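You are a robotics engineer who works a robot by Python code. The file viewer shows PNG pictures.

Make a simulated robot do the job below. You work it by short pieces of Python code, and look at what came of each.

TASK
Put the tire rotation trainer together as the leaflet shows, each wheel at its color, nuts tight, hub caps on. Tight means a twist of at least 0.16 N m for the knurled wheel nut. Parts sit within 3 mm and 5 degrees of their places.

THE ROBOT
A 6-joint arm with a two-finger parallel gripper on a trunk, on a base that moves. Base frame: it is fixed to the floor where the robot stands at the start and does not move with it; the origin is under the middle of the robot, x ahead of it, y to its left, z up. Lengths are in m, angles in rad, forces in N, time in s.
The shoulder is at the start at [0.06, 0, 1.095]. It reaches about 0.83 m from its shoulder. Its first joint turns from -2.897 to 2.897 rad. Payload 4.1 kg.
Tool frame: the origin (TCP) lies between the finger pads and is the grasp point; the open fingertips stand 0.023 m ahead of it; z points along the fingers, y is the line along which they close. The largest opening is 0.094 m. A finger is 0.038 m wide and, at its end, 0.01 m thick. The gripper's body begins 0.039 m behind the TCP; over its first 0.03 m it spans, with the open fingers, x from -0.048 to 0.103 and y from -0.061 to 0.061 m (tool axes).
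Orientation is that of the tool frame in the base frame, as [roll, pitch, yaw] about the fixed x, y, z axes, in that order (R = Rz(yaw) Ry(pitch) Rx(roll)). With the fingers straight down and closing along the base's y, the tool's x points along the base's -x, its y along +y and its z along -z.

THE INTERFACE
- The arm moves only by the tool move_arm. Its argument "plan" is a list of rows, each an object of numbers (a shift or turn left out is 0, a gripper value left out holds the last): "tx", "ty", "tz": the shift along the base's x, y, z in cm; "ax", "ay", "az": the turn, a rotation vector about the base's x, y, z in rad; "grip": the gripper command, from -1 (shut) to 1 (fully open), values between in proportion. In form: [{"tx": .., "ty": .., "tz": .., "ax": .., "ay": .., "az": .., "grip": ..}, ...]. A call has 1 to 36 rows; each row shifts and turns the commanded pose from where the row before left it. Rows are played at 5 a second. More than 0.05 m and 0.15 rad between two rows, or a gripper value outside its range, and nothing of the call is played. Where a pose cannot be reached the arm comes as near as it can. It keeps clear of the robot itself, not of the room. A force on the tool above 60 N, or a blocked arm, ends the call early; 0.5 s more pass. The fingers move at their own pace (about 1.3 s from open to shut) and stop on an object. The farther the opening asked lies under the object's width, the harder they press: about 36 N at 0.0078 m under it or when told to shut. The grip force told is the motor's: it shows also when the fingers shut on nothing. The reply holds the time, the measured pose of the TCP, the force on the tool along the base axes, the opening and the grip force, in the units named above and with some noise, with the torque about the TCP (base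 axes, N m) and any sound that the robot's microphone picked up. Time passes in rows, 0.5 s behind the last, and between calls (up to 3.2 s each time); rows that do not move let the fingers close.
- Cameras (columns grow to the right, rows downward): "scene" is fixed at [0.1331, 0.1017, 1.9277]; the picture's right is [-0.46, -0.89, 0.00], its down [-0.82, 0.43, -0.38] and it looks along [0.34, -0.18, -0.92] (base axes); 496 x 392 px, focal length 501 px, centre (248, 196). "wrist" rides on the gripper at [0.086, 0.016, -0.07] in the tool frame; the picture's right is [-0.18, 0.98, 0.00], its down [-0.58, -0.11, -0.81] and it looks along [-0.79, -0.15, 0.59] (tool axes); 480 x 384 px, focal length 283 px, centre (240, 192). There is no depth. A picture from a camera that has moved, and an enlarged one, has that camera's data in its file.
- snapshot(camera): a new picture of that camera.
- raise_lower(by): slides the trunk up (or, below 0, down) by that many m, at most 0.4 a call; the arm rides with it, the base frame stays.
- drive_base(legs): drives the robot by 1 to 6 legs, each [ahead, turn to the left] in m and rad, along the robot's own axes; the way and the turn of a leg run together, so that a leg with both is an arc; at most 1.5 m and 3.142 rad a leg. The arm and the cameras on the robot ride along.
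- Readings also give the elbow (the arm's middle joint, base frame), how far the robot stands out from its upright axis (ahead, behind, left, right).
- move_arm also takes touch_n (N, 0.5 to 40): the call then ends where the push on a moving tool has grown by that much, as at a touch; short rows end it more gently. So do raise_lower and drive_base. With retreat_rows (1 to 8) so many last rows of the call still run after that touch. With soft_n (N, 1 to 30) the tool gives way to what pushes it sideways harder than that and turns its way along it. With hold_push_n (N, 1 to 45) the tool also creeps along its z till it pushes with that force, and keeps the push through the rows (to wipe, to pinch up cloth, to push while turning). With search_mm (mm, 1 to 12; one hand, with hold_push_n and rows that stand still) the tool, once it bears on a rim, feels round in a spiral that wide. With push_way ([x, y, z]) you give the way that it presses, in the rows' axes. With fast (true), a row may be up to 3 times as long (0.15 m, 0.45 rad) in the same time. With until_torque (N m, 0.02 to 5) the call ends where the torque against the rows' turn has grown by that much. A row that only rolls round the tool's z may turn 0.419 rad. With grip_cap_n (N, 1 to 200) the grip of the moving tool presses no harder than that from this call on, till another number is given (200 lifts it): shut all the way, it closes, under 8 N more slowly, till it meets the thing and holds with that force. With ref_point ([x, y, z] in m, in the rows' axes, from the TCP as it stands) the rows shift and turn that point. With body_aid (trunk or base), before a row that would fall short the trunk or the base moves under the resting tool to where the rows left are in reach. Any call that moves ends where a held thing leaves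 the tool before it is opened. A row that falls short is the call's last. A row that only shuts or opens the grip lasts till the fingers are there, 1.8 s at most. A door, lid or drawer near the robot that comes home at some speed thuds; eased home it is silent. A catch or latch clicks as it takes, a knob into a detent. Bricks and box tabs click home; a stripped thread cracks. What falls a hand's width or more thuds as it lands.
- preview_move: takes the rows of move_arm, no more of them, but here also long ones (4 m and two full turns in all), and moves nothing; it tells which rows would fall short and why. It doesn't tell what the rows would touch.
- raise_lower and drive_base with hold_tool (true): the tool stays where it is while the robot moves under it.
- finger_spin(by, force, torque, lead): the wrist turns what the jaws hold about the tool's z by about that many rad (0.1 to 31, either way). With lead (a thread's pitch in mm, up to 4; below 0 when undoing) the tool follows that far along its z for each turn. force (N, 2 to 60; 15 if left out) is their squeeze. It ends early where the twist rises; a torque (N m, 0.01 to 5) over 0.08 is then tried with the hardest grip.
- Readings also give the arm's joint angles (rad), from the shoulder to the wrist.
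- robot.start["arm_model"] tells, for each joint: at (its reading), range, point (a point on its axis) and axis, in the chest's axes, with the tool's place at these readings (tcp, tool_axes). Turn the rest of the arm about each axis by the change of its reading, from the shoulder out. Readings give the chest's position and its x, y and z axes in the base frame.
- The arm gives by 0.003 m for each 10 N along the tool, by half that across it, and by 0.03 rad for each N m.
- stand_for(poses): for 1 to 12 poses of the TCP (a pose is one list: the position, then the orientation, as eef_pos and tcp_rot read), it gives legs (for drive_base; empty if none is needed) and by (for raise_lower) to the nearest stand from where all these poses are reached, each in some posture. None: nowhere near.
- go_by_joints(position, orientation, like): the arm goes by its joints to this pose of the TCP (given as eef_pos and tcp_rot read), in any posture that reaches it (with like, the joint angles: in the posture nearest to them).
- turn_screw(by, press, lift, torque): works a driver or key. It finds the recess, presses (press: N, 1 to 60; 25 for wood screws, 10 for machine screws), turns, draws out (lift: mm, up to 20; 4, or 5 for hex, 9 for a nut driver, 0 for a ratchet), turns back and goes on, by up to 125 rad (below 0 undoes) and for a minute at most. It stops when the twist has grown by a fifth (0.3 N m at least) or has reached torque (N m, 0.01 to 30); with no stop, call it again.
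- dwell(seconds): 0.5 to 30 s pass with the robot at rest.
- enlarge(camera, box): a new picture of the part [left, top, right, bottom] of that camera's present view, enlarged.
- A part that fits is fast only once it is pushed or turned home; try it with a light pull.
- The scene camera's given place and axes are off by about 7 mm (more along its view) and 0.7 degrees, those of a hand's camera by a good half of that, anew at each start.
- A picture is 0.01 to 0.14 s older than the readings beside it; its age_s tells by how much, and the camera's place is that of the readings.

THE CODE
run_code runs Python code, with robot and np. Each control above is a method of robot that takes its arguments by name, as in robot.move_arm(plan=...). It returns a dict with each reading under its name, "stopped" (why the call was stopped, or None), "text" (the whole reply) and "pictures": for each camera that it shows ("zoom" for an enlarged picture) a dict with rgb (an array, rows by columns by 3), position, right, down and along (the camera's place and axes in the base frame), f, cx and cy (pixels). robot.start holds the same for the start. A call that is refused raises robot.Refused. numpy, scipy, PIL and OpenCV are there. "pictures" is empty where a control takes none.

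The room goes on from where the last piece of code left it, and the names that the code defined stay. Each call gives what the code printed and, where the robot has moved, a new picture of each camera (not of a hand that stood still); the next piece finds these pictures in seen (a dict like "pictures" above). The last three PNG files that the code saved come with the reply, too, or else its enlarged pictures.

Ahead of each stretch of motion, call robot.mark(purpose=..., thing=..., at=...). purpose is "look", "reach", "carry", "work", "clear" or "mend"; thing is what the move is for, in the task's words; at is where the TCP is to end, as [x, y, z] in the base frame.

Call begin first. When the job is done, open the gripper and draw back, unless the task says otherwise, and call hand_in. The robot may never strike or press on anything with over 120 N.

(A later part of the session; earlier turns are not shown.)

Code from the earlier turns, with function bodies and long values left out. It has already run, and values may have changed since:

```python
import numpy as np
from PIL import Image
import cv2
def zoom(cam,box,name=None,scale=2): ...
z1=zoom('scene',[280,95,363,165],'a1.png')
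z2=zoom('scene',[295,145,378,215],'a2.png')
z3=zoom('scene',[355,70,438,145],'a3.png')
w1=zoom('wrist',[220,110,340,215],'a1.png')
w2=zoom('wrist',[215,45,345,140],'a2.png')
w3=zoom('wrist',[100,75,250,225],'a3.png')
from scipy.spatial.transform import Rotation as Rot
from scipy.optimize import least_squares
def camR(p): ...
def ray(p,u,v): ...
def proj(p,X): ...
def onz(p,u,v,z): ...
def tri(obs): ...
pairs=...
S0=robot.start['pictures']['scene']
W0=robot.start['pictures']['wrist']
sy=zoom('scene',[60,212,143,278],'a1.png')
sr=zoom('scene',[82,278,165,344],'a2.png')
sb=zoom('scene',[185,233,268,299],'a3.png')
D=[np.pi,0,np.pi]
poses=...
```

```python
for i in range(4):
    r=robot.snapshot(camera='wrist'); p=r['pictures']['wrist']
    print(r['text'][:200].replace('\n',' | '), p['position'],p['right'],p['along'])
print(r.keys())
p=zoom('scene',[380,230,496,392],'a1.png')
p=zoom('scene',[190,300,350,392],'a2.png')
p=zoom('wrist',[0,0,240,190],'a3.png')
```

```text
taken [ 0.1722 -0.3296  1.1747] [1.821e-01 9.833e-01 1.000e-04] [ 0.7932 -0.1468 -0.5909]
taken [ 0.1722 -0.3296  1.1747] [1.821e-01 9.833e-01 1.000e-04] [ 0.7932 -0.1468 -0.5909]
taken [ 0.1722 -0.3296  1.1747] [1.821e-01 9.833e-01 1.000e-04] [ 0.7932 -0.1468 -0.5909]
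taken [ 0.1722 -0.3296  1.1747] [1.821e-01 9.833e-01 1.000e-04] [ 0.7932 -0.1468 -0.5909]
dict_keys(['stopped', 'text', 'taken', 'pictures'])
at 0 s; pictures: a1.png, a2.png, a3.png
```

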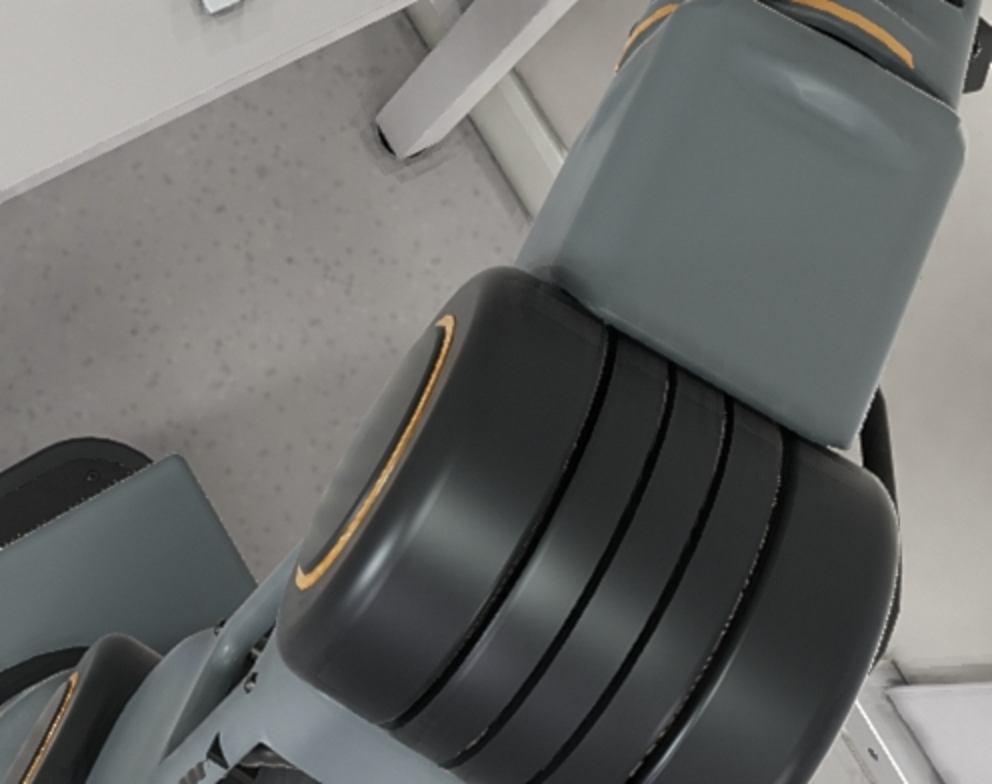

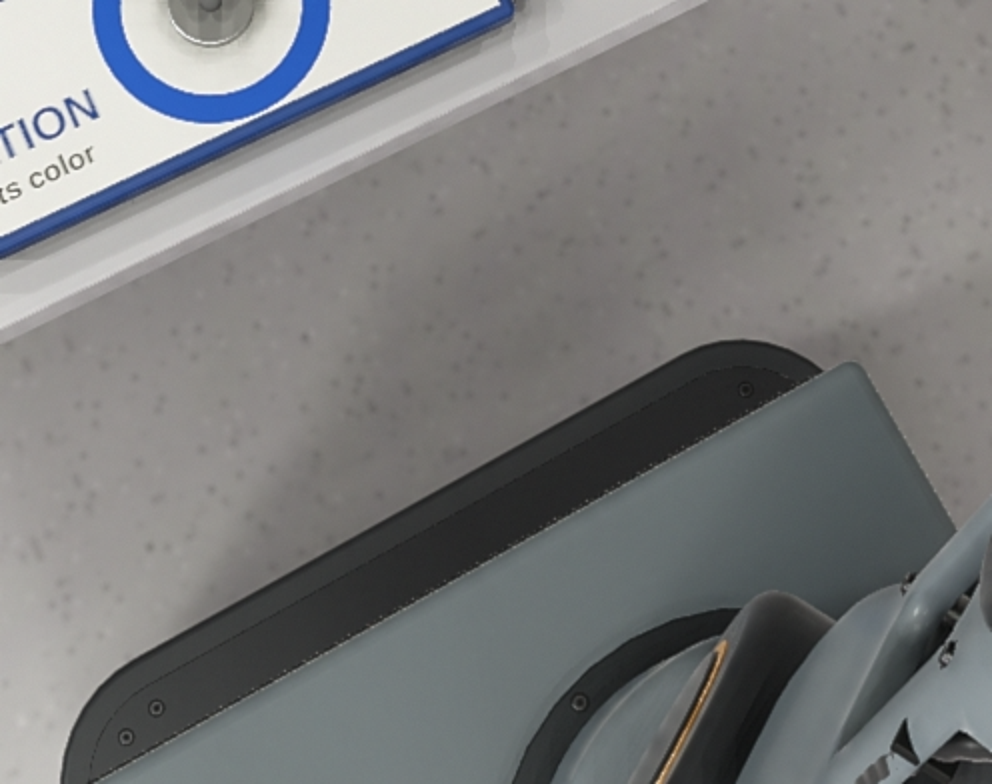

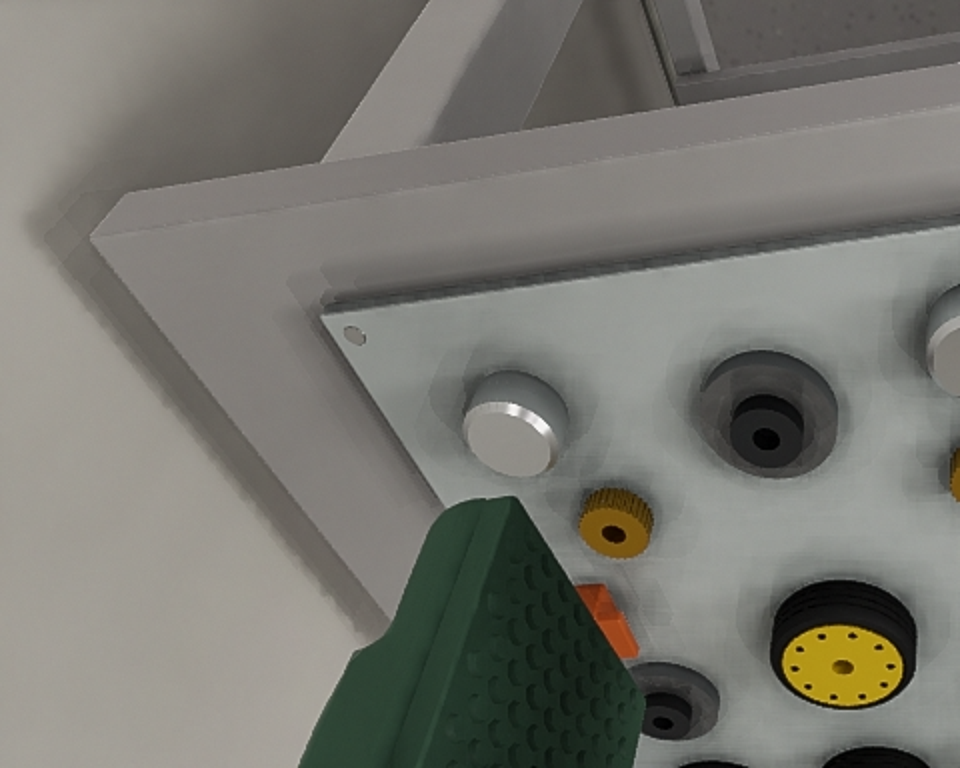

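```python
pb=zoom('scene',[190,300,350,392])
ring=[(514,783),(530,735),(560,690),(610,648),(670,620),(735,607)]
for z in (0.8,0.84,0.86,0.88,0.9,0.92,0.94):
    P=np.array([onz(pb,u/2,v/2,z) for u,v in ring])
    print(z,np.hypot(P[:,0]-0.06,P[:,1]).round(3),'plate',onz(pb,855/2,363/2,z).round(3),onz(pb,90/2,783/2,z).round(3),onz(pb,955/2,530/2,z).round(3))
pw=zoom('wrist',[0,0,240,190])
print('table corner',onz(pw,90/2,238/2,0.825).round(3),onz(pw,385/2,620/2,0.825).round(3))
ps=zoom('scene',[380,230,496,392])
print('baseboard',onz(ps,405/2,10/2,0).round(3),onz(ps,530/2,220/2,0).round(3),onz(ps,850/2,715/2,0).round(3))
```

```text
0.8 [0.082 0.086 0.089 0.091 0.093 0.096] plate [ 0.194 -0.128  0.8  ] [0.194 0.173 0.8  ] [ 0.129 -0.13   0.8  ]
0.84 [0.083 0.086 0.089 0.09  0.092 0.093] plate [ 0.192 -0.12   0.84 ] [0.192 0.17  0.84 ] [ 0.129 -0.122  0.84 ]
0.86 [0.084 0.087 0.089 0.09  0.091 0.092] plate [ 0.191 -0.116  0.86 ] [0.191 0.169 0.86 ] [ 0.129 -0.118  0.86 ]
0.88 [0.084 0.087 0.089 0.09  0.09  0.091] plate [ 0.19  -0.112  0.88 ] [0.19  0.167 0.88 ] [ 0.13  -0.114  0.88 ]
0.9 [0.085 0.088 0.089 0.089 0.089 0.089] plate [ 0.189 -0.108  0.9  ] [0.189 0.166 0.9  ] [ 0.13  -0.109  0.9  ]
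0.92 [0.086 0.088 0.089 0.089 0.089 0.088] plate [ 0.188 -0.104  0.92 ] [0.188 0.165 0.92 ] [ 0.13  -0.105  0.92 ]
0.94 [0.086 0.089 0.09  0.089 0.088 0.087] plate [ 0.187 -0.1    0.94 ] [0.187 0.164 0.94 ] [ 0.13  -0.101  0.94 ]
table corner [ 0.31  -0.637  0.825] [ 0.486 -0.647  0.825]
baseboard [ 0.463 -0.647  0.   ] [ 0.266 -0.639  0.   ] [-0.158 -0.639  0.   ]
at 0 s; pictures: 035_zoom.png, 036_zoom.png, 037_zoom.png
```

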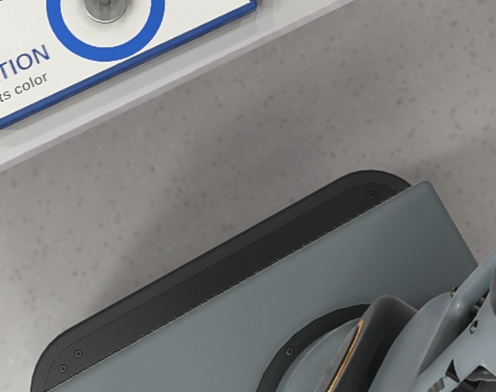

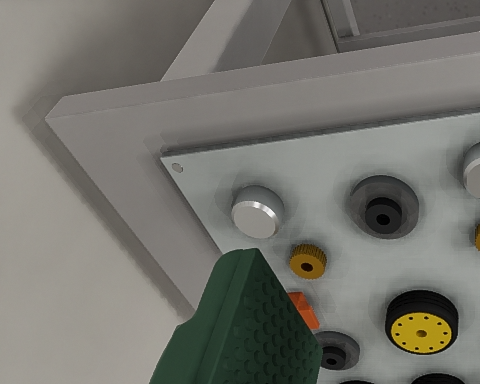

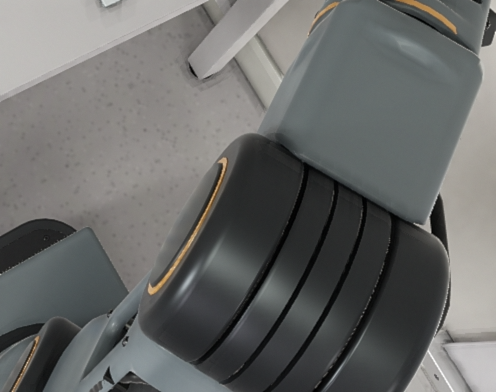

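```python
import pickle
VIEWS={}   # name -> list of pictures taken from one pose
LAST={'r':robot.start}
def brief(r):
    keys=['time_s','eef_pos','tcp_rot','ft_force','wrist_torque','grip_width','grasp_force']
    print('stopped:',r.get('stopped'),'|',' '.join(f"{k}={r.get(k)}" for k in keys))
def tiles(name,cam='wrist',boxes=None):
    if boxes is None:
        boxes=[[x,y,x+120,y+96] for y in (0,72,144) for x in (0,90,180,270,360)]
    ps=[robot.snapshot(camera=cam)['pictures'][cam]]
    for b in boxes: ps.append(robot.enlarge(camera=cam,box=b)['pictures']['zoom'])
    VIEWS[name]=ps
    return ps
tiles('w0')
tiles('s0','scene',[[x,y,x+83,y+66] for y in (50,100,150,200) for x in (250,310,370,413)]+[[x,y,x+83,y+66] for y in (160,210,260,305) for x in (50,110,160,210)])
robot.mark(purpose='reach',thing='brake disc (drive to a stand that reaches tray and board)',at=[0.33,-0.52,1.106])
r=robot.drive_base(legs=[[0,0.55]]);print(r['text'])
tiles('w1');
Image.fromarray(VIEWS['w1'][0]['rgb']).save('a1.png')
```

```text
time_s: 2.0
eef_pos: [0.403, -0.1514, 1.1053]
tcp_rot: [3.14, 0.0, -2.572]
ft_force: [0.1, -0.5, -0.4]
wrist_torque: [-0.03, 0.03, 0.02]
grip_width: 0.0943
grasp_force: 0.0
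joint angles: [1.049, 0.138, 0.0, 1.89, 0.0, 1.114, -1.049]
elbow: [0.1223, -0.0024, 1.397]
trunk travel left (down, up): [-0.525, 0.065]
robot x, y, heading: [-0.0013, 0.0003, 0.567]
stands out: [0.309, 0.259, 0.27, 0.405]
chest position: [-0.0012, 0.0002, 1.0953]
chest axes: [[0.8428, 0.5382, 0.0001], [-0.5382, 0.8428, 0.0001], [0.0, -0.0001, 1.0]]
at 2 s; pictures: scene, wrist, a1.png
```

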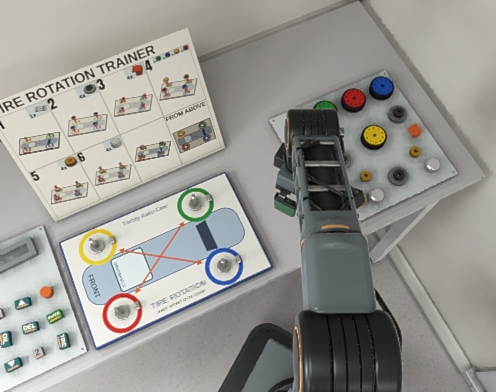

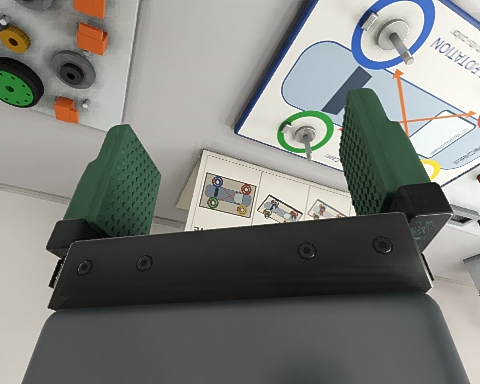

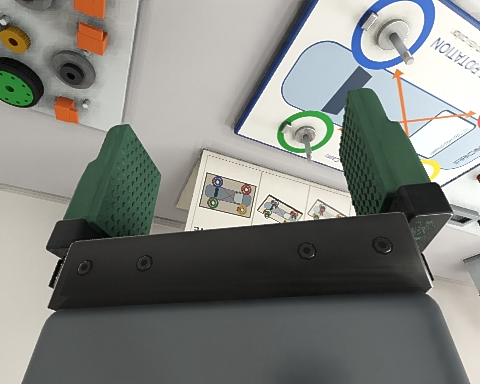

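```python
tiles('s1','scene',[[x,y,x+83,y+66] for y in (100,140) for x in (370,400)])
r=robot.drive_base(legs=[[0,0.33]]);brief(r)
tiles('w2');Image.fromarray(VIEWS['w2'][0]['rgb']).save('a1.png')
r=robot.drive_base(legs=[[0,0.33]]);print(r['text'])
tiles('w3');
```

```text
stopped: None | time_s=3.6 eef_pos=[0.43, -0.0093, 1.1062] tcp_rot=[-3.141, 0.0, -2.235] ft_force=[-0.6, 0.2, 0.4] wrist_torque=[0.02, 0.01, 0.0] grip_width=0.0943 grasp_force=0.0
time_s: 5.2
eef_pos: [0.4087, 0.1326, 1.1054]
tcp_rot: [-3.14, -0.001, -1.898]
ft_force: [0.8, -0.8, 0.1]
wrist_torque: [0.0, 0.03, 0.02]
grip_width: 0.0943
grasp_force: 0.0
joint angles: [1.049, 0.136, 0.0, 1.894, 0.0, 1.112, -1.049]
elbow: [0.0945, 0.07, 1.3984]
trunk travel left (down, up): [-0.525, 0.065]
robot x, y, heading: [0.0035, 0.0039, 1.241]
stands out: [0.309, 0.262, 0.27, 0.405]
chest position: [-0.0012, 0.0002, 1.0953]
chest axes: [[0.3233, 0.9463, 0.0], [-0.9463, 0.3233, 0.0], [0.0, 0.0, 1.0]]
at 5 s; pictures: scene, wrist, a1.png
```

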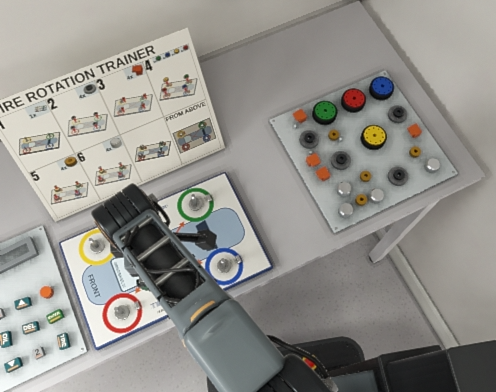

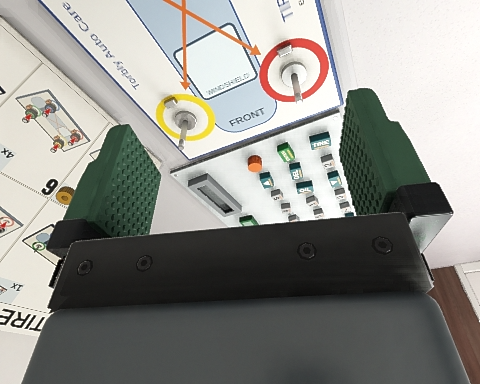

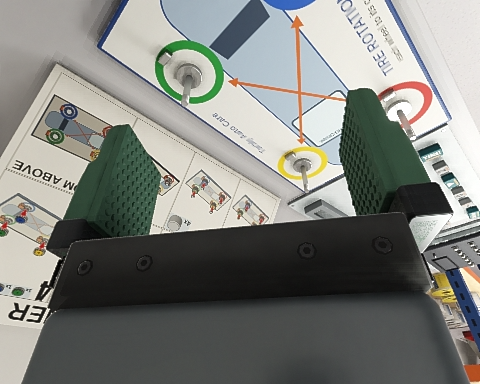

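```python
r=robot.drive_base(legs=[[-0.19,0]]);brief(r);print(r['robot x, y, heading'],r['chest position'])
tiles('w4');Image.fromarray(VIEWS['w4'][0]['rgb']).save('a1.png')
r=robot.drive_base(legs=[[0,-0.62]]);brief(r);print(r['robot x, y, heading'],r['chest position'])
tiles('w5');Image.fromarray(VIEWS['w5'][0]['rgb']).save('a2.png')
r=robot.drive_base(legs=[[0,-0.58]]);print(r['text'])
tiles('w6');
```

```text
stopped: None | time_s=7.0 eef_pos=[0.348, -0.0454, 1.1053] tcp_rot=[3.141, 0.0, -1.901] ft_force=[-0.2, 0.6, -0.5] wrist_torque=[0.03, 0.0, 0.0] grip_width=0.0943 grasp_force=0.1
[-0.0627, -0.1789, 1.246] [-0.0613, -0.1781, 1.0955]
stopped: None | time_s=9.2 eef_pos=[0.347, -0.3112, 1.1063] tcp_rot=[3.14, 0.0, -2.529] ft_force=[0.0, -0.8, -0.4] wrist_torque=[-0.03, -0.01, -0.03] grip_width=0.0943 grasp_force=0.0
[-0.0586, -0.1776, 0.613] [-0.0611, -0.1777, 1.0955]
time_s: 11.3
eef_pos: [0.2127, -0.5103, 1.1064]
tcp_rot: [3.14, -0.001, -3.093]
ft_force: [-0.1, -0.8, 0.0]
wrist_torque: [-0.05, 0.05, -0.01]
grip_width: 0.0943
grasp_force: 0.1
joint angles: [1.049, 0.138, 0.0, 1.892, 0.0, 1.112, -1.049]
elbow: [0.0415, -0.2439, 1.3983]
trunk travel left (down, up): [-0.525, 0.065]
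robot x, y, heading: [-0.059, -0.1787, 0.047]
stands out: [0.309, 0.258, 0.27, 0.405]
chest position: [-0.0611, -0.1777, 1.0955]
chest axes: [[0.9989, 0.0473, 0.0], [-0.0473, 0.9989, 0.0001], [0.0, -0.0001, 1.0]]
at 11 s; pictures: scene, wrist, a1.png, a2.png
```

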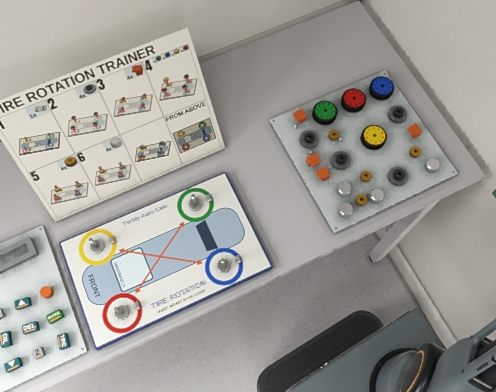

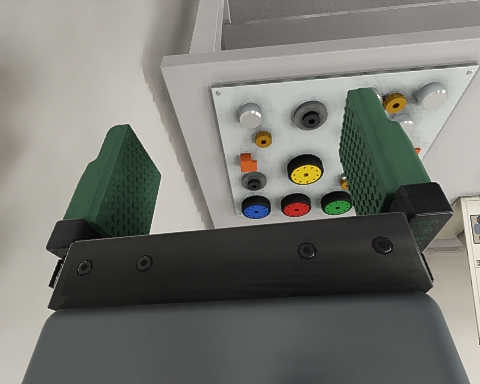

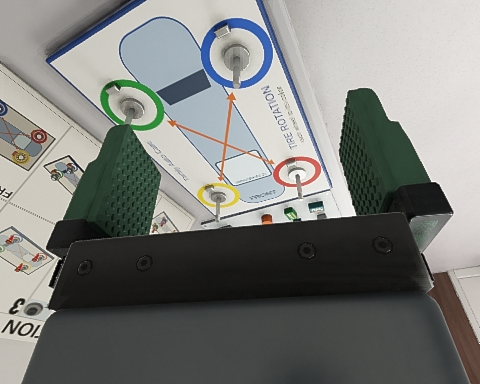

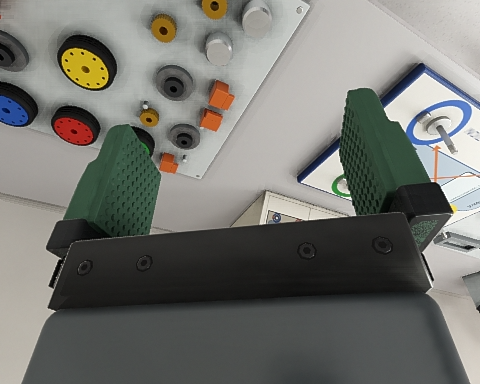

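```python
from scipy.ndimage import map_coordinates, gaussian_filter
def norm_of(p,X):
    c=(np.asarray(X,float)-np.array(p['position']))@camR(p); return c[...,:2]/c[...,2:3]
def orth(R):
    u,s,vt=np.linalg.svd(R); return u@vt
CAL={'wrist':np.zeros(6),'scene':np.zeros(6)}
def kind(name): return 'scene' if name.startswith('s') else 'wrist'
def pose(name,cal=None):
    p=VIEWS[name][0]; c=(cal or CAL)[kind(name)]
    R=orth(camR(p)); return np.array(p['position'])+R@c[:3], R@Rot.from_rotvec(c[3:6]).as_matrix()
def nproj(name,X,cal=None):
    o,R=pose(name,cal); c=(np.asarray(X,float)-o)@R; return c[...,:2]/c[...,2:3]
def nray(name,n,cal=None):
    o,R=pose(name,cal); n=np.asarray(n,float); d=np.concatenate([n,np.ones(n.shape[:-1]+(1,))],-1)@R.T; return o,d
def nonz(name,n,z,cal=None):
    o,d=nray(name,n,cal); return o+d*((z-o[2])/d[...,2])[...,None]
def best_tile(name,n):
    # n: (k,2) normalised points; sharpest picture that holds all of them
    best=None
    for p in VIEWS[name]:
        u=p['cx']+p['f']*n[:,0];v=p['cy']+p['f']*n[:,1];H,W=p['rgb'].shape[:2]
        m=min(u.min(),W-u.max(),v.min(),H-v.max())
        if m>1.5:
            s=(round(p['f'],-2),m)
            if best is None or s>best[0]: best=(s,p)
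    return None if best is None else best[1]
def samp(p,n):
    u=p['cx']+p['f']*n[...,0]-0.5;v=p['cy']+p['f']*n[...,1]-0.5
    if '_f' not in p: p['_f']=gaussian_filter(p['rgb'].astype(np.float32),(0.6,0.6,0))
    return np.stack([map_coordinates(p['_f'][...,k],[v,u],order=1,mode='nearest') for k in range(3)],-1)
GM=np.zeros((384,480),np.uint8)
for poly in ([(108,124),(131,122),(163,175),(152,235),(44,252),(50,220),(75,180)],[(346,87),(372,86),(402,120),(428,175),(454,200),(454,215),(355,220),(337,145)],[(44,236),(440,207),(454,215),(480,384),(0,384)]):
    cv2.fillPoly(GM,[np.array(poly,np.int32)],1)
GM=cv2.dilate(GM,np.ones((3,3),np.uint8))
def masked(name,n):
    if kind(name)!='wrist': return False
    u=int(240+283.3*n[0]);v=int(192+283.3*n[1])
    if not(0<=u<480 and 0<=v<384): return True
    return bool(GM[v,u]) if name in OPENV else v>225
OPENV={'w0','w1','w2','w3','w4','w5','w6'}
def edges(name,C,r,score,win,angs=None,minc=15,N=48):
    """edge points of a level circle; score(rgb) is high inside, low outside; win in m"""
    out=[]
    if angs is None: angs=np.linspace(0,2*np.pi,N,endpoint=False)
    for a in angs:
        e=np.array([np.cos(a),np.sin(a),0]);t=np.linspace(-win,win,81)
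        P=np.asarray(C)+np.outer(r+t,e); o,R=pose(name)
        if ((P-o)@R[:,2]).min()<0.02: continue
        n=nproj(name,P)
        if masked(name,n[0]) or masked(name,n[-1]): continue
        p=best_tile(name,n[[0,-1]])
        if p is None or p['f']<VIEWS[name][0]['f']*1.5: continue
        s=score(samp(p,n)); g=-np.gradient(gaussian_filter(s,1.0)); i=np.argmax(g[3:-3])+3
        if g[i]<=0: continue
        lo=i;hi=i
        while lo>0 and g[lo-1]>0.3*g[i]: lo-=1
        while hi<80 and g[hi+1]>0.3*g[i]: hi+=1
        if g[lo:hi+1].sum()<minc or lo==0 or hi==80: continue
        w=g[lo:hi+1]-0.3*g[i]; k=(w*np.arange(lo,hi+1)).sum()/w.sum()
        out.append([np.interp(k,np.arange(81),n[:,0]),np.interp(k,np.arange(81),n[:,1])])
    return np.array(out).reshape(-1,2)
def fitcirc(P,r=None,sc=0.0002):
    c0=P[:,:2].mean(0)
    if r is None:
        s=least_squares(lambda x:np.hypot(*(P[:,:2]-x[:2]).T)-x[2],[*c0,np.hypot(*(P[:,:2]-c0).T).mean()],loss='cauchy',f_scale=sc);return s.x,s.fun
    s=least_squares(lambda x:np.hypot(*(P[:,:2]-x[:2]).T)-r,c0,loss='cauchy',f_scale=sc);return np.r_[s.x,r],s.fun
SC={'g':lambda c:c[...,1]-0.5*(c[...,0]+c[...,2]),'r':lambda c:c[...,0]-0.5*(c[...,1]+c[...,2]),'b':lambda c:c[...,2]-c[...,0],'y':lambda c:0.5*(c[...,0]+c[...,1])-c[...,2]}
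def npx(name,u,v):
    p=VIEWS[name][0]; return np.array([(u-p['cx'])/p['f'],(v-p['cy'])/p['f']])
def ntri(obs):
    A=np.zeros((3,3));b=np.zeros(3)
    for nm,n in obs:
        o,d=nray(nm,n);d=d/np.linalg.norm(d);M=np.eye(3)-np.outer(d,d);A+=M;b+=M@o
    return np.linalg.solve(A,b)
print(ntri([('w1',npx('w1',305,134)),('w2',npx('w2',189,73)),('w4',npx('w4',132,105))]))
print(ntri([('w1',npx('w1',393,32)),('w5',npx('w5',438,123)),('w4',npx('w4',237,54))]))
print(ntri([('w2',npx('w2',302,162)),('w3',npx('w3',186,117)),('w4',npx('w4',219,195))]))
print(ntri([('w3',npx('w3',294,69)),('w4',npx('w4',298,171))]))
print(ntri([('w0',npx('w0',211,162)),('w5',npx('w5',86,69)),('w6',npx('w6',305,173))]))
print(ntri([('w0',npx('w0',218,204)),('w5',npx('w5',73,130)),('w6',npx('w6',297,209))]))
```

```text
[0.55195168 0.01275913 0.85588293]
[0.3946805  0.0240224  0.85246964]
[0.55937996 0.24172265 0.85797547]
[0.40118765 0.24601713 0.86233595]
[ 0.51090255 -0.43916097  0.85822584]
[ 0.6100217  -0.45157992  0.87047545]
at 11 s; pictures: none, as the robot has not moved
```

```python
# circles: name -> dict(C, r, score, group for z, group for r)
CIR={}
for k,c in dict(g=(0.553,0.013),b=(0.394,0.022),y=(0.561,0.243),r=(0.402,0.252)).items():
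    CIR['ro_'+k]=dict(xy='hub_'+k,z='zb',r='ro',score=SC[k])
    CIR['ri_'+k]=dict(xy='hub_'+k,z='zb',r='ri',score=(lambda c,f=SC[k]:-f(c)))
PAR={'hub_g':[0.553,0.013],'hub_b':[0.394,0.022],'hub_y':[0.561,0.243],'hub_r':[0.402,0.252],'zb':[0.848],'ro':[0.042],'ri':[0.032],'zw':[0.864],'rw':[0.0235]}
for k,(u,v) in dict(g=(260,200),r=(218,204),b=(180,207),y=(211,162)).items():
    PAR['wh_'+k]=list(nonz('w0',npx('w0',u,v),0.864)[:2]); CIR['wf_'+k]=dict(xy='wh_'+k,z='zw',r='rw',score=SC[k])
PAR={k:np.array(v,float) for k,v in PAR.items()}
def CC(c,P=None):
    P=P or PAR; return np.r_[P[c['xy']],P[c['z']]],P[c['r']][0]
# rough scene calibration
pts={'hub_g':(196,205),'hub_y':(98,247),'hub_r':(122,313),'hub_b':(224,267)}
ob=[(np.r_[PAR[k],0.848],npx('s0',*v)) for k,v in pts.items()]
for k,(p,u,v) in dict(g=(z1,0,0)).items(): pass
for k,(u,v) in dict(g=(325.2,110.6),r=(354,98.3),b=(382.3,86),y=(374.3,135.2)).items(): ob.append((np.r_[PAR['wh_'+k],0.864],npx('s0',u,v)))
def f(x):
    return np.r_[np.concatenate([(nproj('s0',X,{'scene':x})-n)*501 for X,n in ob]),x[:3]/0.01,x[3:]/0.015]
s=least_squares(f,np.zeros(6));CAL['scene']=s.x;print(s.x,np.abs(s.fun).max())
def collect(win,views,circs=None):
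    E={}
    for cn,c in CIR.items():
        if circs and cn not in circs: continue
        C,r=CC(c)
        for v in views:
            e=edges(v,C,r,c['score'],min(win,c.get('win',1)),minc=c.get('minc',25))
            if len(e)>=8: E[(cn,v)]=e
    return E
def edge_res(v,C,r,e,cal,dv=None):
    o,R=pose(v,cal)
    if dv is not None: o=o+dv[:3];R=Rot.from_rotvec(dv[3:]).as_matrix()@R
    d=np.c_[e,np.ones(len(e))]@R.T; t=(C[2]-o[2])/d[:,2]; P=o+d*t[:,None]; q=P[:,:2]-C[:2]; rr=np.hypot(*q.T); u=q/rr[:,None]
    # sensitivity of the radius to the picture coordinates
    J=np.stack([((R[:2,k][None]-d[:,:2]*(R[2,k]/d[:,2])[:,None])*t[:,None]*u).sum(1) for k in (0,1)],1)
    return (rr-r)/np.linalg.norm(J,axis=1)
def BA(E,free=None,dvs=None,sig=0.1,verbose=True,calfree=('wrist','scene')):
    keys=[k for k in PAR if any(k in (CIR[cn]['xy'],CIR[cn]['z'],CIR[cn]['r']) for cn,v in E) and (free is None or k in free)]
    vs=sorted({v for cn,v in E if kind(v)=='wrist'}) if dvs else []
    x0=np.concatenate([CAL[c] for c in calfree]+[PAR[k] for k in keys]+[np.zeros(6*len(vs))])
    def un(x):
        cal=dict(CAL);i=0
        for c in calfree: cal[c]=x[i:i+6];i+=6
        P=dict(PAR)
        for k in keys: n=len(PAR[k]);P[k]=x[i:i+n];i+=n
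        return cal,P,{v:x[i+6*j:i+6*j+6] for j,v in enumerate(vs)}
    def f(x,split=False):
        cal,P,dv=un(x);out={}
        for (cn,v),e in E.items():
            C,r=CC(CIR[cn],P); out[(cn,v)]=edge_res(v,C,r,e,cal,dv.get(v))*(283 if kind(v)=='wrist' else 501)/sig
        if split: return out
        o=np.concatenate(list(out.values())); o=np.sign(o)*np.sqrt(np.log1p(o*o))
        pri=[cal['wrist'][:3]/0.003,cal['wrist'][3:]/0.006,cal['scene'][:3]/0.008,cal['scene'][3:]/0.012]+[np.r_[d[:3]/dvs[0],d[3:]/dvs[1]] for d in dv.values()]
        return np.concatenate([o]+pri)
    s=least_squares(f,x0,x_scale=0.001,max_nfev=60)
    cal,P,dv=un(s.x);CAL.update(cal);PAR.update(P)
    out=f(s.x,True)
    if verbose:
        sd=np.sqrt(np.diag(np.linalg.inv(s.jac.T@s.jac)))
        print('wrist',(CAL['wrist']*1000).round(2),'sd',(sd[:6]*1000).round(2));print('scene',(CAL['scene']*1000).round(2))
        for v in sorted({v for cn,v in E}):
            a=np.concatenate([o for (cn,vv),o in out.items() if vv==v])*sig
            print(v,len(a),'med|res| px',np.median(np.abs(a)).round(3),(dv[v]*1000).round(2) if v in dv else '')
    return out
allv=['w0','w1','w2','w3','w4','w5','w6','s0']
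E=collect(0.0055,allv);BA(E,sig=0.5);print({k:v.round(4) for k,v in PAR.items()})
E=collect(0.003,allv);out=BA(E,sig=0.15);print({k:v.round(4) for k,v in PAR.items()})
```

```text
[-5.36529500e-06  8.53583018e-03  1.06734174e-02 -1.99821891e-03
  5.29073391e-03  4.49354657e-03] 3.0090890689096295
wrist [-0.33 -2.71 -7.99 -0.09  1.49 -0.01] sd [0.43 2.29 1.69 1.09 0.73 0.67]
scene [ 6.39  3.47 16.45 -7.64  3.69 12.64]
s0 533 med|res| px 0.056 
w0 146 med|res| px 0.106 
w1 103 med|res| px 0.131 
w2 109 med|res| px 0.145 
w3 80 med|res| px 0.138 
w4 122 med|res| px 0.187 
w5 106 med|res| px 0.179 
w6 98 med|res| px 0.216 
{'hub_g': array([0.545 , 0.0086]), 'hub_b': array([0.3886, 0.0169]), 'hub_y': array([0.5568, 0.2386]), 'hub_r': array([0.4006, 0.2467]), 'zb': array([0.8607]), 'ro': array([0.0412]), 'ri': array([0.0313]), 'zw': array([0.8719]), 'rw': array([0.0243]), 'wh_g': array([ 0.61  , -0.3712]), 'wh_r': array([ 0.6064, -0.4511]), 'wh_b': array([ 0.603 , -0.5311]), 'wh_y': array([ 0.4971, -0.4376])}
wrist [-0.74 -2.94 -7.8   1.14  2.38  1.  ] sd [0.12 2.22 1.62 0.23 0.21 0.19]
scene [  6.22  -3.15  15.67 -13.92   4.    13.39]
s0 561 med|res| px 0.036 
w0 205 med|res| px 0.058 
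w1 211 med|res| px 0.082 
w2 234 med|res| px 0.039 
w3 176 med|res| px 0.783 
w4 342 med|res| px 0.083 
w5 222 med|res| px 0.137 
w6 149 med|res| px 0.365 
{'hub_g': array([0.5447, 0.0086]), 'hub_b': array([0.3884, 0.0171]), 'hub_y': array([0.5571, 0.239 ]), 'hub_r': array([0.4008, 0.2476]), 'zb': array([0.8602]), 'ro': array([0.0412]), 'ri': array([0.0313]), 'zw': array([0.8715]), 'rw': array([0.0244]), 'wh_g': array([ 0.6088, -0.3707]), 'wh_r': array([ 0.6051, -0.4507]), 'wh_b': array([ 0.6018, -0.5306]), 'wh_y': array([ 0.4966, -0.4376])}
at 11 s; pictures: none, as the robot has not moved
```

```python
out=BA(E,sig=0.1,dvs=(0.0006,0.001));print({k:v.round(4) for k,v in PAR.items()})
for v in allv[:-1]:
    p=VIEWS[v][0];R=orth(camR(p));print(v,p['position'],p['right'],p['down'],p['along'],p['age_s'],[tuple(q['position']) for q in VIEWS[v][1:]].count(tuple(p['position'])))
```

```text
wrist [-0.08 -2.69 -7.14 -1.13  5.23 -1.24] sd [0.97 2.32 1.87 0.45 1.82 1.37]
scene [  4.02  -0.74  16.51 -12.     4.62   9.28]
s0 561 med|res| px 0.024 
w0 205 med|res| px 0.039 [ 0.28  0.29  0.81  0.67  0.89 -1.07]
w1 211 med|res| px 0.03 [-0.47  0.47 -0.33 -0.2  -0.21  0.1 ]
w2 234 med|res| px 0.022 [ 0.23 -0.1   0.07 -0.52  1.98  0.28]
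w3 176 med|res| px 0.02 [-0.15  0.18  0.52  0.19 -0.91  0.23]
w4 342 med|res| px 0.021 [ 0.11 -0.31 -1.27  0.58 -1.32 -0.02]
w5 222 med|res| px 0.034 [ 0.41 -0.44  0.38  0.67 -0.92  0.08]
w6 149 med|res| px 0.037 [-0.42 -0.05 -0.08  0.27  0.12  0.53]
{'hub_g': array([0.544 , 0.0102]), 'hub_b': array([0.3881, 0.018 ]), 'hub_y': array([0.5556, 0.2401]), 'hub_r': array([0.3997, 0.248 ]), 'zb': array([0.8613]), 'ro': array([0.0411]), 'ri': array([0.0312]), 'zw': array([0.8727]), 'rw': array([0.0244]), 'wh_g': array([ 0.6099, -0.3685]), 'wh_r': array([ 0.6068, -0.4485]), 'wh_b': array([ 0.6037, -0.5285]), 'wh_y': array([ 0.4982, -0.4357])}
w0 [ 0.1722 -0.3296  1.1747] [1.821e-01 9.833e-01 1.000e-04] [ 0.581  -0.1076  0.8067] [ 0.7932 -0.1468 -0.5909] 0.042 15
w1 [ 0.323  -0.1853  1.1756] [-0.3745  0.9273 -0.    ] [0.5483 0.2215 0.8064] [ 0.7478  0.302  -0.5914] 0.026 15
w2 [ 0.3648 -0.0677  1.1751] [-0.6591  0.7521 -0.0018] [0.4422 0.3895 0.8079] [ 0.6084  0.5317 -0.5892] 0.024 15
w3 [0.3672 0.0559 1.1746] [-8.709e-01  4.915e-01  4.000e-04] [0.2909 0.5148 0.8064] [ 0.3961  0.7024 -0.5913] 0.022 15
w4 [ 0.3055 -0.1228  1.1765] [-8.701e-01  4.928e-01  6.000e-04] [0.2919 0.5142 0.8064] [ 0.3971  0.7018 -0.5913] 0.026 15
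w5 [ 0.2684 -0.3477  1.1746] [-4.153e-01  9.097e-01 -2.000e-04] [0.5384 0.246  0.806 ] [ 0.7332  0.3347 -0.5919] 0.023 15
w6 [ 0.1272 -0.4986  1.1746] [ 1.375e-01  9.905e-01 -5.000e-04] [ 0.5855 -0.0808  0.8066] [ 0.7989 -0.1112 -0.5911] 0.04 15
at 11 s; pictures: none, as the robot has not moved
```

```python
from PIL import ImageDraw
# nominal mount, from the start readings
Rt0=np.array(robot.start['arm_model']['tool_axes']).T
Rtc=orth(orth(Rt0).T@orth(camR(W0)));print(Rtc.T.round(4))
ptc=np.array([0.086,0.016,-0.07])
def tool_from_pic(p):
    R=orth(camR(p))@Rtc.T; return np.array(p['position'])-R@ptc,R
for v,e in dict(w0=[0.2591,-0.3451,1.106],w1=[0.403,-0.1514,1.1053],w2=[0.43,-0.0093,1.1062],w3=[0.4087,0.1326,1.1054],w4=[0.348,-0.0454,1.1053],w5=[0.347,-0.3112,1.1063],w6=[0.2127,-0.5103,1.1064]).items():
    t,R=tool_from_pic(VIEWS[v][0]);print(v,(R.T@(np.array(VIEWS[v][0]['position'])-e)).round(4),Rot.from_matrix(R).as_euler('xyz').round(4))
def tproj(X,c=None):
    c=CAL['wrist'] if c is None else c
    o=ptc+Rtc@c[:3];R=Rtc@Rot.from_rotvec(c[3:]).as_matrix();q=(np.asarray(X,float)-o)@R;return q[...,:2]/q[...,2:3]
def draw(p,polys,name,scale=2):
    im=Image.fromarray(p['rgb']).resize((p['rgb'].shape[1]*scale,p['rgb'].shape[0]*scale),Image.BICUBIC);d=ImageDraw.Draw(im)
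    for n,col in polys:
        uv=(np.array([p['cx'],p['cy']])+p['f']*np.asarray(n))*scale
        if uv.ndim==1: d.ellipse([uv[0]-2,uv[1]-2,uv[0]+2,uv[1]+2],outline=col)
        else: d.line([tuple(x) for x in uv],fill=col,width=1)
    if name: im.save(name)
    return im
def fing(w,c=None):
    return [tproj([[0.019,s*w/2,-0.02],[0.019,s*w/2,0.023],[-0.019,s*w/2,0.023],[-0.019,s*w/2,-0.02]],c) for s in (-1,1)]
pl=zoom('wrist',[40,110,200,260]);pr=zoom('wrist',[300,75,460,225])
for p,n in ((pl,'a1.png'),(pr,'a2.png')):
    draw(p,[(q,'red') for q in fing(0.0943,np.zeros(6))]+[(q,'yellow') for q in fing(0.0943)],n)
```

```text
[[-1.822e-01  9.833e-01 -2.000e-04]
 [-5.809e-01 -1.078e-01 -8.068e-01]
 [-7.933e-01 -1.468e-01  5.909e-01]]
w0 [ 0.0869  0.0155 -0.0687] [-3.1415e+00 -1.0000e-04 -3.1415e+00]
w1 [ 0.0857  0.0144 -0.0702] [-3.1415e+00 -6.0000e-04 -2.5746e+00]
w2 [ 0.0861  0.0148 -0.0691] [-3.1392e+00  1.6000e-03 -2.2388e+00]
w3 [ 0.0861  0.0144 -0.0691] [ 3.1413e+00 -5.0000e-04 -1.9014e+00]
w4 [ 0.0871  0.015  -0.0711] [ 3.1411e+00 -5.0000e-04 -1.9030e+00]
w5 [ 0.0854  0.0152 -0.0682] [-3.1415e+00 -1.4000e-03 -2.5301e+00]
w6 [ 0.0849  0.0155 -0.0682] [-3.1409e+00 -4.0000e-04 -3.0963e+00]
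at 11 s; pictures: a1.png, a2.png
```

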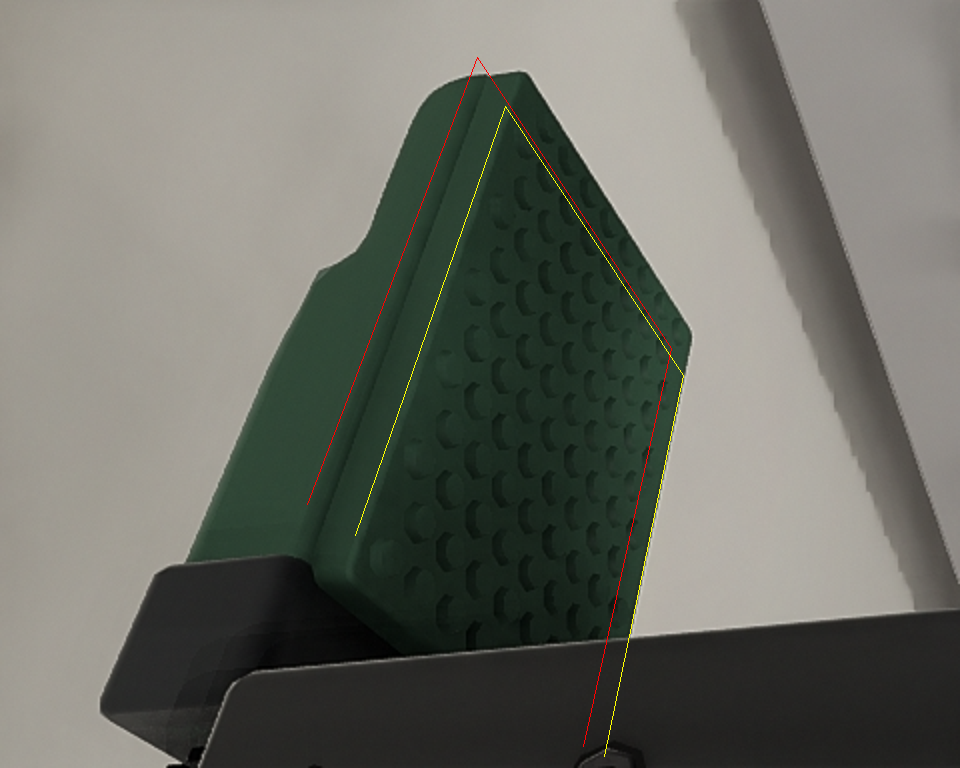

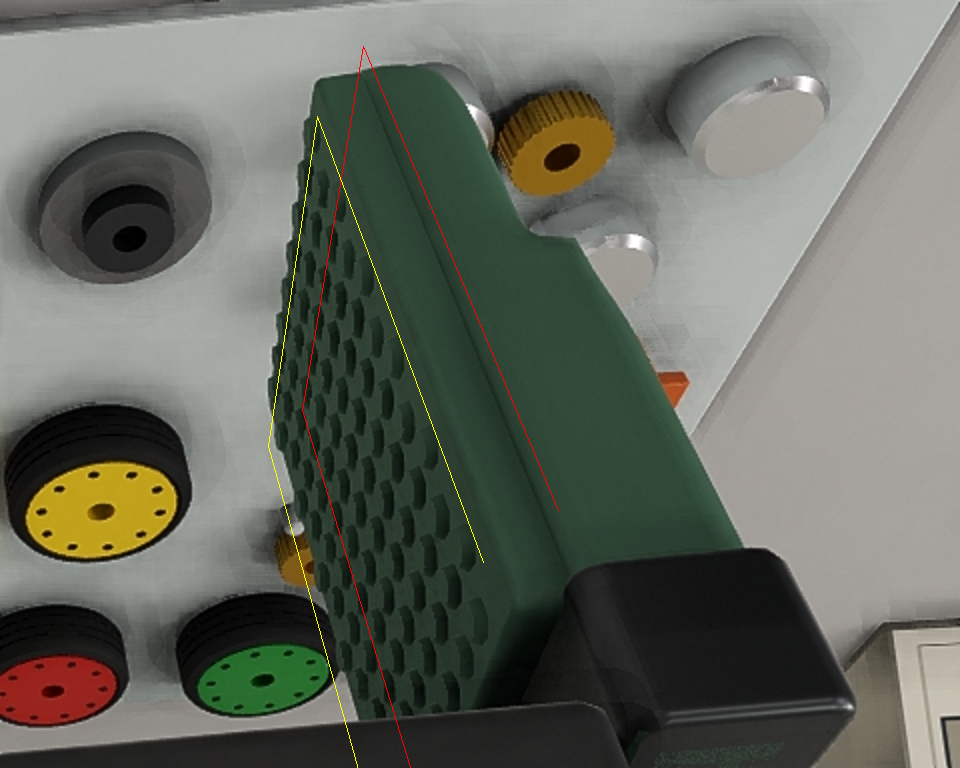

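```python
ptc=np.array([0.0858,0.0156,-0.0695])
def pn(p,u,v,s=2): return np.array([(u/s-p['cx'])/p['f'],(v/s-p['cy'])/p['f']])
FE=[(-1,'tip',pn(pl,535,86)),(-1,'tip',pn(pl,685,321)),(-1,'far',pn(pl,689,360)),(-1,'far',pn(pl,632,625)),
    (1,'tip',pn(pr,314,95)),(1,'tip',pn(pr,273,385)),(1,'far',pn(pr,279,445)),(1,'far',pn(pr,356,705))]
def fres(c,hw):
    o=ptc+Rtc@c[:3];R=Rtc@Rot.from_rotvec(c[3:6]).as_matrix();out=[]
    for s,k,n in FE:
        d=R@np.r_[n,1]
        if k=='tip': P=np.array([0,s*hw,0.023]);a=np.array([1.,0,0])
        else: P=np.array([-0.019,s*hw,0]);a=np.array([0,0,1.])
        m=np.cross(d,a);out.append((P-o)@m/np.linalg.norm(m))
    return np.array(out)
for hw in (0.0465,0.04715,0.048):
    s=least_squares(lambda x:fres(np.r_[x,CAL['wrist'][3:]],hw),np.zeros(3));print(hw,'tool offs',(Rtc@s.x*1000).round(2),(s.fun*1000).round(2))
    s=least_squares(lambda x:np.r_[fres(x,hw)/0.0001,x[3:]/0.005],np.zeros(6));print(hw,'  free rot',(Rtc@s.x[:3]*1000).round(2),(s.x[3:]*1000).round(1),(s.fun[:8]*0.1).round(2))
print('BA',(Rtc@CAL['wrist'][:3]*1000).round(2),CAL['wrist'][3:]*1000)
```

```text
0.0465 tool offs [ 4.69  0.58 -5.52] [ 0.03 -0.06 -0.07  0.1   0.02 -0.09  0.15 -0.08]
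0.0465   free rot [ 4.37  1.   -5.74] [ 1.7  2.1 -2.3] [ 0.03 -0.06 -0.02  0.04 -0.02 -0.03  0.16 -0.1 ]
0.04715 tool offs [ 6.22  0.81 -6.89] [ 0.03 -0.06 -0.07  0.11  0.02 -0.09  0.15 -0.08]
0.04715   free rot [ 5.9   1.23 -7.12] [ 1.7  2.1 -2.3] [ 0.03 -0.06 -0.02  0.05 -0.02 -0.03  0.16 -0.1 ]
0.048 tool offs [ 8.22  1.1  -8.68] [ 0.03 -0.07 -0.07  0.11  0.02 -0.09  0.15 -0.08]
0.048   free rot [ 7.89  1.53 -8.92] [ 1.8  2.1 -2.3] [ 0.03 -0.06 -0.02  0.05 -0.02 -0.04  0.16 -0.11]
BA [ 7.24  1.26 -2.05] [-1.13358278  5.23206452 -1.24369136]
at 11 s; pictures: none, as the robot has not moved
```

```python
DV={}
def BA(E,free=None,dvs=(0.0006,0.001),sig=0.1,verbose=True,calfree=('wrist','scene'),intr=False,extra=None):
    keys=[k for k in PAR if any(k in (CIR[cn]['xy'],CIR[cn]['z'],CIR[cn]['r']) for cn,v in E) and (free is None or k in free)]
    vs=sorted({v for cn,v in E if kind(v)=='wrist'})
    x0=np.concatenate([CAL[c] for c in calfree]+[PAR[k] for k in keys]+[DV.get(v,np.zeros(6)) for v in vs]+[np.zeros(5 if intr else 1)])
    def un(x):
        cal=dict(CAL);i=0
        for c in calfree: cal[c]=x[i:i+6];i+=6
        P=dict(PAR)
        for k in keys: n=len(PAR[k]);P[k]=x[i:i+n];i+=n
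        return cal,P,{v:x[i+6*j:i+6*j+6] for j,v in enumerate(vs)},x[i+6*len(vs):]
    def f(x,split=False):
        cal,P,dv,ex=un(x);out={}
        for (cn,v),e in E.items():
            if intr:
                j=1 if kind(v)=='wrist' else 3
                e=e*(1+ex[j]+ex[j+1]*(e*e).sum(1,keepdims=True))
            C,r=CC(CIR[cn],P); out[(cn,v)]=edge_res(v,C,r,e,cal,dv.get(v),raw=True)*(283 if kind(v)=='wrist' else 501)/sig
        if split: return out
        o=np.concatenate(list(out.values())); o=np.sign(o)*np.sqrt(np.log1p(o*o))
        pri=[cal['wrist'][:3]/0.006,cal['wrist'][3:]/0.006,cal['scene'][:3]/0.01,cal['scene'][3:]/0.012]+[np.r_[d[:3]/dvs[0],d[3:]/dvs[1]] for d in dv.values()]
        pri+=[fres(cal['wrist'],0.04715+ex[0])/0.0003,[ex[0]/0.0004],ex[1:]/0.02]
        if extra: pri.append(extra(cal,P,dv))
        return np.concatenate([o]+pri)
    s=least_squares(f,x0,x_scale=0.001,max_nfev=60)
    cal,P,dv,ex=un(s.x)
    out=f(s.x,True)
    if not intr: CAL.update(cal);PAR.update(P);DV.update(dv)
    if verbose:
        sd=np.sqrt(np.diag(np.linalg.inv(s.jac.T@s.jac)))
        print('wrist tool offs',(Rtc@cal['wrist'][:3]*1000).round(2),(cal['wrist'][3:]*1000).round(2),'sd',(sd[:6]*1000).round(2),'ex',ex.round(5),sd[-len(ex):].round(5));print('scene',(cal['scene']*1000).round(2),'cost',s.cost)
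        if verbose>1:
          for v in sorted({v for cn,v in E}):
            a=np.concatenate([o for (cn,vv),o in out.items() if vv==v])*sig
            print(v,len(a),'med|res| px',np.median(np.abs(a)).round(3),(dv[v]*1000).round(2) if v in dv else '')
    return out
def pose(name,cal=None,raw=False):
    p=VIEWS[name][0]; c=(cal or CAL)[kind(name)]
    if '_R' not in p: p['_R']=orth(camR(p))
    R=p['_R']; o=np.array(p['position'])+R@c[:3]; R=R@Rot.from_rotvec(c[3:6]).as_matrix()
    if not raw and name in DV: o=o+DV[name][:3];R=Rot.from_rotvec(DV[name][3:]).as_matrix()@R
    return o,R
def edge_res(v,C,r,e,cal=None,dv=None,raw=False):
    o,R=pose(v,cal,raw)
    if dv is not None: o=o+dv[:3];R=Rot.from_rotvec(dv[3:]).as_matrix()@R
    d=np.c_[e,np.ones(len(e))]@R.T; t=(C[2]-o[2])/d[:,2]; P=o+d*t[:,None]; q=P[:,:2]-C[:2]; rr=np.hypot(*q.T); u=q/rr[:,None]
    J=np.stack([((R[:2,k][None]-d[:,:2]*(R[2,k]/d[:,2])[:,None])*t[:,None]*u).sum(1) for k in (0,1)],1)
    return (rr-r)/np.linalg.norm(J,axis=1)
out=BA(E,verbose=2);print({k:v.round(4) for k,v in PAR.items()})
E=collect(0.002,allv);out=BA(E,verbose=2);print({k:v.round(4) for k,v in PAR.items()})
out=BA(E,intr=True)
```

```text
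wrist tool offs [ 7.09  0.94 -7.56] [-1.14  5.18 -1.22] sd [0.19 0.38 0.93 0.45 1.19 0.92] ex [0.00032] [0.0003]
scene [  3.89  -3.11  11.16 -11.96   4.65   9.33] cost 210.14200849274044
s0 561 med|res| px 0.024 
w0 205 med|res| px 0.039 [ 0.34  0.39  0.79  0.71  0.87 -1.04]
w1 211 med|res| px 0.03 [-0.46  0.53 -0.34 -0.19 -0.2   0.1 ]
w2 234 med|res| px 0.022 [ 0.24 -0.09  0.06 -0.52  1.99  0.28]
w3 176 med|res| px 0.02 [-0.16  0.14  0.51  0.17 -0.9   0.23]
w4 342 med|res| px 0.021 [ 0.06 -0.44 -1.28  0.56 -1.31 -0.02]
w5 222 med|res| px 0.034 [ 0.38 -0.47  0.38  0.67 -0.9   0.07]
w6 149 med|res| px 0.037 [-0.4  -0.03 -0.08  0.28  0.12  0.54]
{'hub_g': array([0.5444, 0.0101]), 'hub_b': array([0.3885, 0.018 ]), 'hub_y': array([0.556 , 0.2402]), 'hub_r': array([0.4001, 0.2481]), 'zb': array([0.8666]), 'ro': array([0.0411]), 'ri': array([0.0312]), 'zw': array([0.878]), 'rw': array([0.0244]), 'wh_g': array([ 0.6103, -0.3688]), 'wh_r': array([ 0.6073, -0.4488]), 'wh_b': array([ 0.6041, -0.5288]), 'wh_y': array([ 0.4986, -0.436 ])}
wrist tool offs [ 7.1   0.94 -7.56] [-1.15  5.16 -1.25] sd [0.19 0.38 0.93 0.44 1.18 0.92] ex [0.00032] [0.0003]
scene [  3.93  -2.86  11.21 -11.72   4.61   9.32] cost 189.81735986924278
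s0 558 med|res| px 0.025 
w0 193 med|res| px 0.038 [ 0.32  0.4   0.74  0.66  0.75 -1.02]
w1 213 med|res| px 0.029 [-0.46  0.53 -0.34 -0.18 -0.22  0.09]
w2 235 med|res| px 0.019 [ 0.25 -0.08  0.06 -0.55  2.02  0.29]
w3 175 med|res| px 0.02 [-0.17  0.11  0.52  0.18 -0.92  0.22]
w4 344 med|res| px 0.021 [ 0.06 -0.42 -1.29  0.51 -1.32 -0.02]
w5 229 med|res| px 0.034 [ 0.39 -0.48  0.38  0.69 -0.93  0.09]
w6 163 med|res| px 0.035 [-0.4  -0.04 -0.03  0.38  0.22  0.5 ]
{'hub_g': array([0.5444, 0.0101]), 'hub_b': array([0.3885, 0.018 ]), 'hub_y': array([0.556 , 0.2401]), 'hub_r': array([0.4001, 0.248 ]), 'zb': array([0.8666]), 'ro': array([0.0411]), 'ri': array([0.0312]), 'zw': array([0.878]), 'rw': array([0.0244]), 'wh_g': array([ 0.6104, -0.3688]), 'wh_r': array([ 0.6073, -0.4488]), 'wh_b': array([ 0.6042, -0.5288]), 'wh_y': array([ 0.4987, -0.436 ])}
wrist tool offs [ 7.18  0.91 -7.64] [-0.99  5.4  -1.07] sd [0.19 0.38 0.94 0.46 1.21 0.93] ex [ 0.00035 -0.001   -0.00058 -0.00504 -0.00349] [0.0003  0.00051 0.0004  0.00277 0.00215]
scene [  3.26  -3.24   5.6  -12.     5.06   9.36] cost 185.92644431401624
at 11 s; pictures: none, as the robot has not moved
```

```python
def arc_angs(name,C,arc,N=48,half=1.35):
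    if arc in (None,'all'): return np.linspace(0,2*np.pi,N,endpoint=False)
    o,R=pose(name);a=np.arctan2(C[1]-o[1],C[0]-o[0])+(np.pi if arc=='near' else 0)
    return a+np.linspace(-half,half,N//2)
def collect(win,views,circs=None,minn=8):
    E={}
    for cn,c in CIR.items():
        if circs is not None and cn not in circs: continue
        C,r=CC(c)
        for v in views:
            e=edges(v,C,r,c['score'],min(win,c.get('win',1)),angs=arc_angs(v,C,c.get('arc')),minc=c.get('minc',25))
            if len(e)>=minn: E[(cn,v)]=e
    return E
def fitpar(E,free,sig=0.1):
    keys=[k for k in free if any(k in (CIR[cn]['xy'],CIR[cn]['z'],CIR[cn]['r']) for cn,v in E)]
    x0=np.concatenate([PAR[k] for k in keys])
    def un(x):
        P=dict(PAR);i=0
        for k in keys: n=len(PAR[k]);P[k]=x[i:i+n];i+=n
        return P
    def f(x,split=False):
        P=un(x);out={k:edge_res(k[1],*CC(CIR[k[0]],P),e)*(283 if kind(k[1])=='wrist' else 501)/sig for k,e in E.items()}
        if split: return out
        o=np.concatenate(list(out.values()));return np.r_[np.sign(o)*np.sqrt(np.log1p(o*o)),(x-x0)/0.01]
    s=least_squares(f,x0,x_scale=0.001);PAR.update(un(s.x));out=f(s.x,True)
    print({k:PAR[k].round(4).tolist() for k in keys})
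    cs={}
    for (cn,v),o in out.items(): cs.setdefault(cn,[]).append(o)
    print('  ',{cn:(len(o),float(np.round(np.median(np.abs(np.concatenate(o)))*sig,2))) for cn,o in cs.items()})
LUM=lambda c:c.mean(-1)
DARK=lambda c:-c.mean(-1)
def SP(**kw):
    for k,v in kw.items(): PAR[k]=np.atleast_1d(np.array(v,float))
def man(*obs): return ntri([(v,pn(p,u,w)) for v,p,u,w in obs])
print('nutA',man(('s0',z1,636,437),('w0',w1,351,489)),'discA',man(('s0',z1,364,471),('w0',w1,591,518)),'discB',man(('s0',z2,553,148),('w0',w1,406,300)))
print('nutB',man(('s0',z2,826,341),('w0',w1,234,82)),'nutC',man(('s0',z2,778,606),('w0',w2,426,358)),'discC',man(('s0',z3,519,436),('w0',w3,432,542)))
print('pins',man(('s0',z1,203,344),('w0',w1,643,604)),man(('s0',z1,707,490),('w0',w1,305,434)))
print('cap2',man(('s0',z2,585,476),('w0',w2,560,551)),'cap1',man(('s0',z2,604,712),('w0',w2,702,309)))
print('studs',[ (k,nonz('s0',pn(p,u,v),0.925).round(4)) for k,p,u,v in (('y',sy,366,327),('r',sr,407,363),('b',sb,454,316))])
```

```text
nutA [ 0.54989449 -0.3573163   0.86953314] discA [ 0.56908656 -0.30147623  0.87154714] discB [ 0.48665142 -0.33840282  0.87145476]
nutB [ 0.42379816 -0.36516887  0.86959002] nutC [ 0.37929607 -0.32462474  0.86987805] discC [ 0.52754424 -0.52623792  0.87158715]
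pins [ 0.61356622 -0.28860582  0.86701162] [ 0.53399258 -0.36607834  0.86438968]
cap2 [ 0.4204122  -0.30399296  0.87427261] cap1 [ 0.37517227 -0.27971144  0.87488943]
studs [('y', array([0.5544, 0.2394, 0.925 ])), ('r', array([0.3992, 0.2473, 0.925 ])), ('b', array([0.3881, 0.0179, 0.925 ]))]
at 11 s; pictures: none, as the robot has not moved
```

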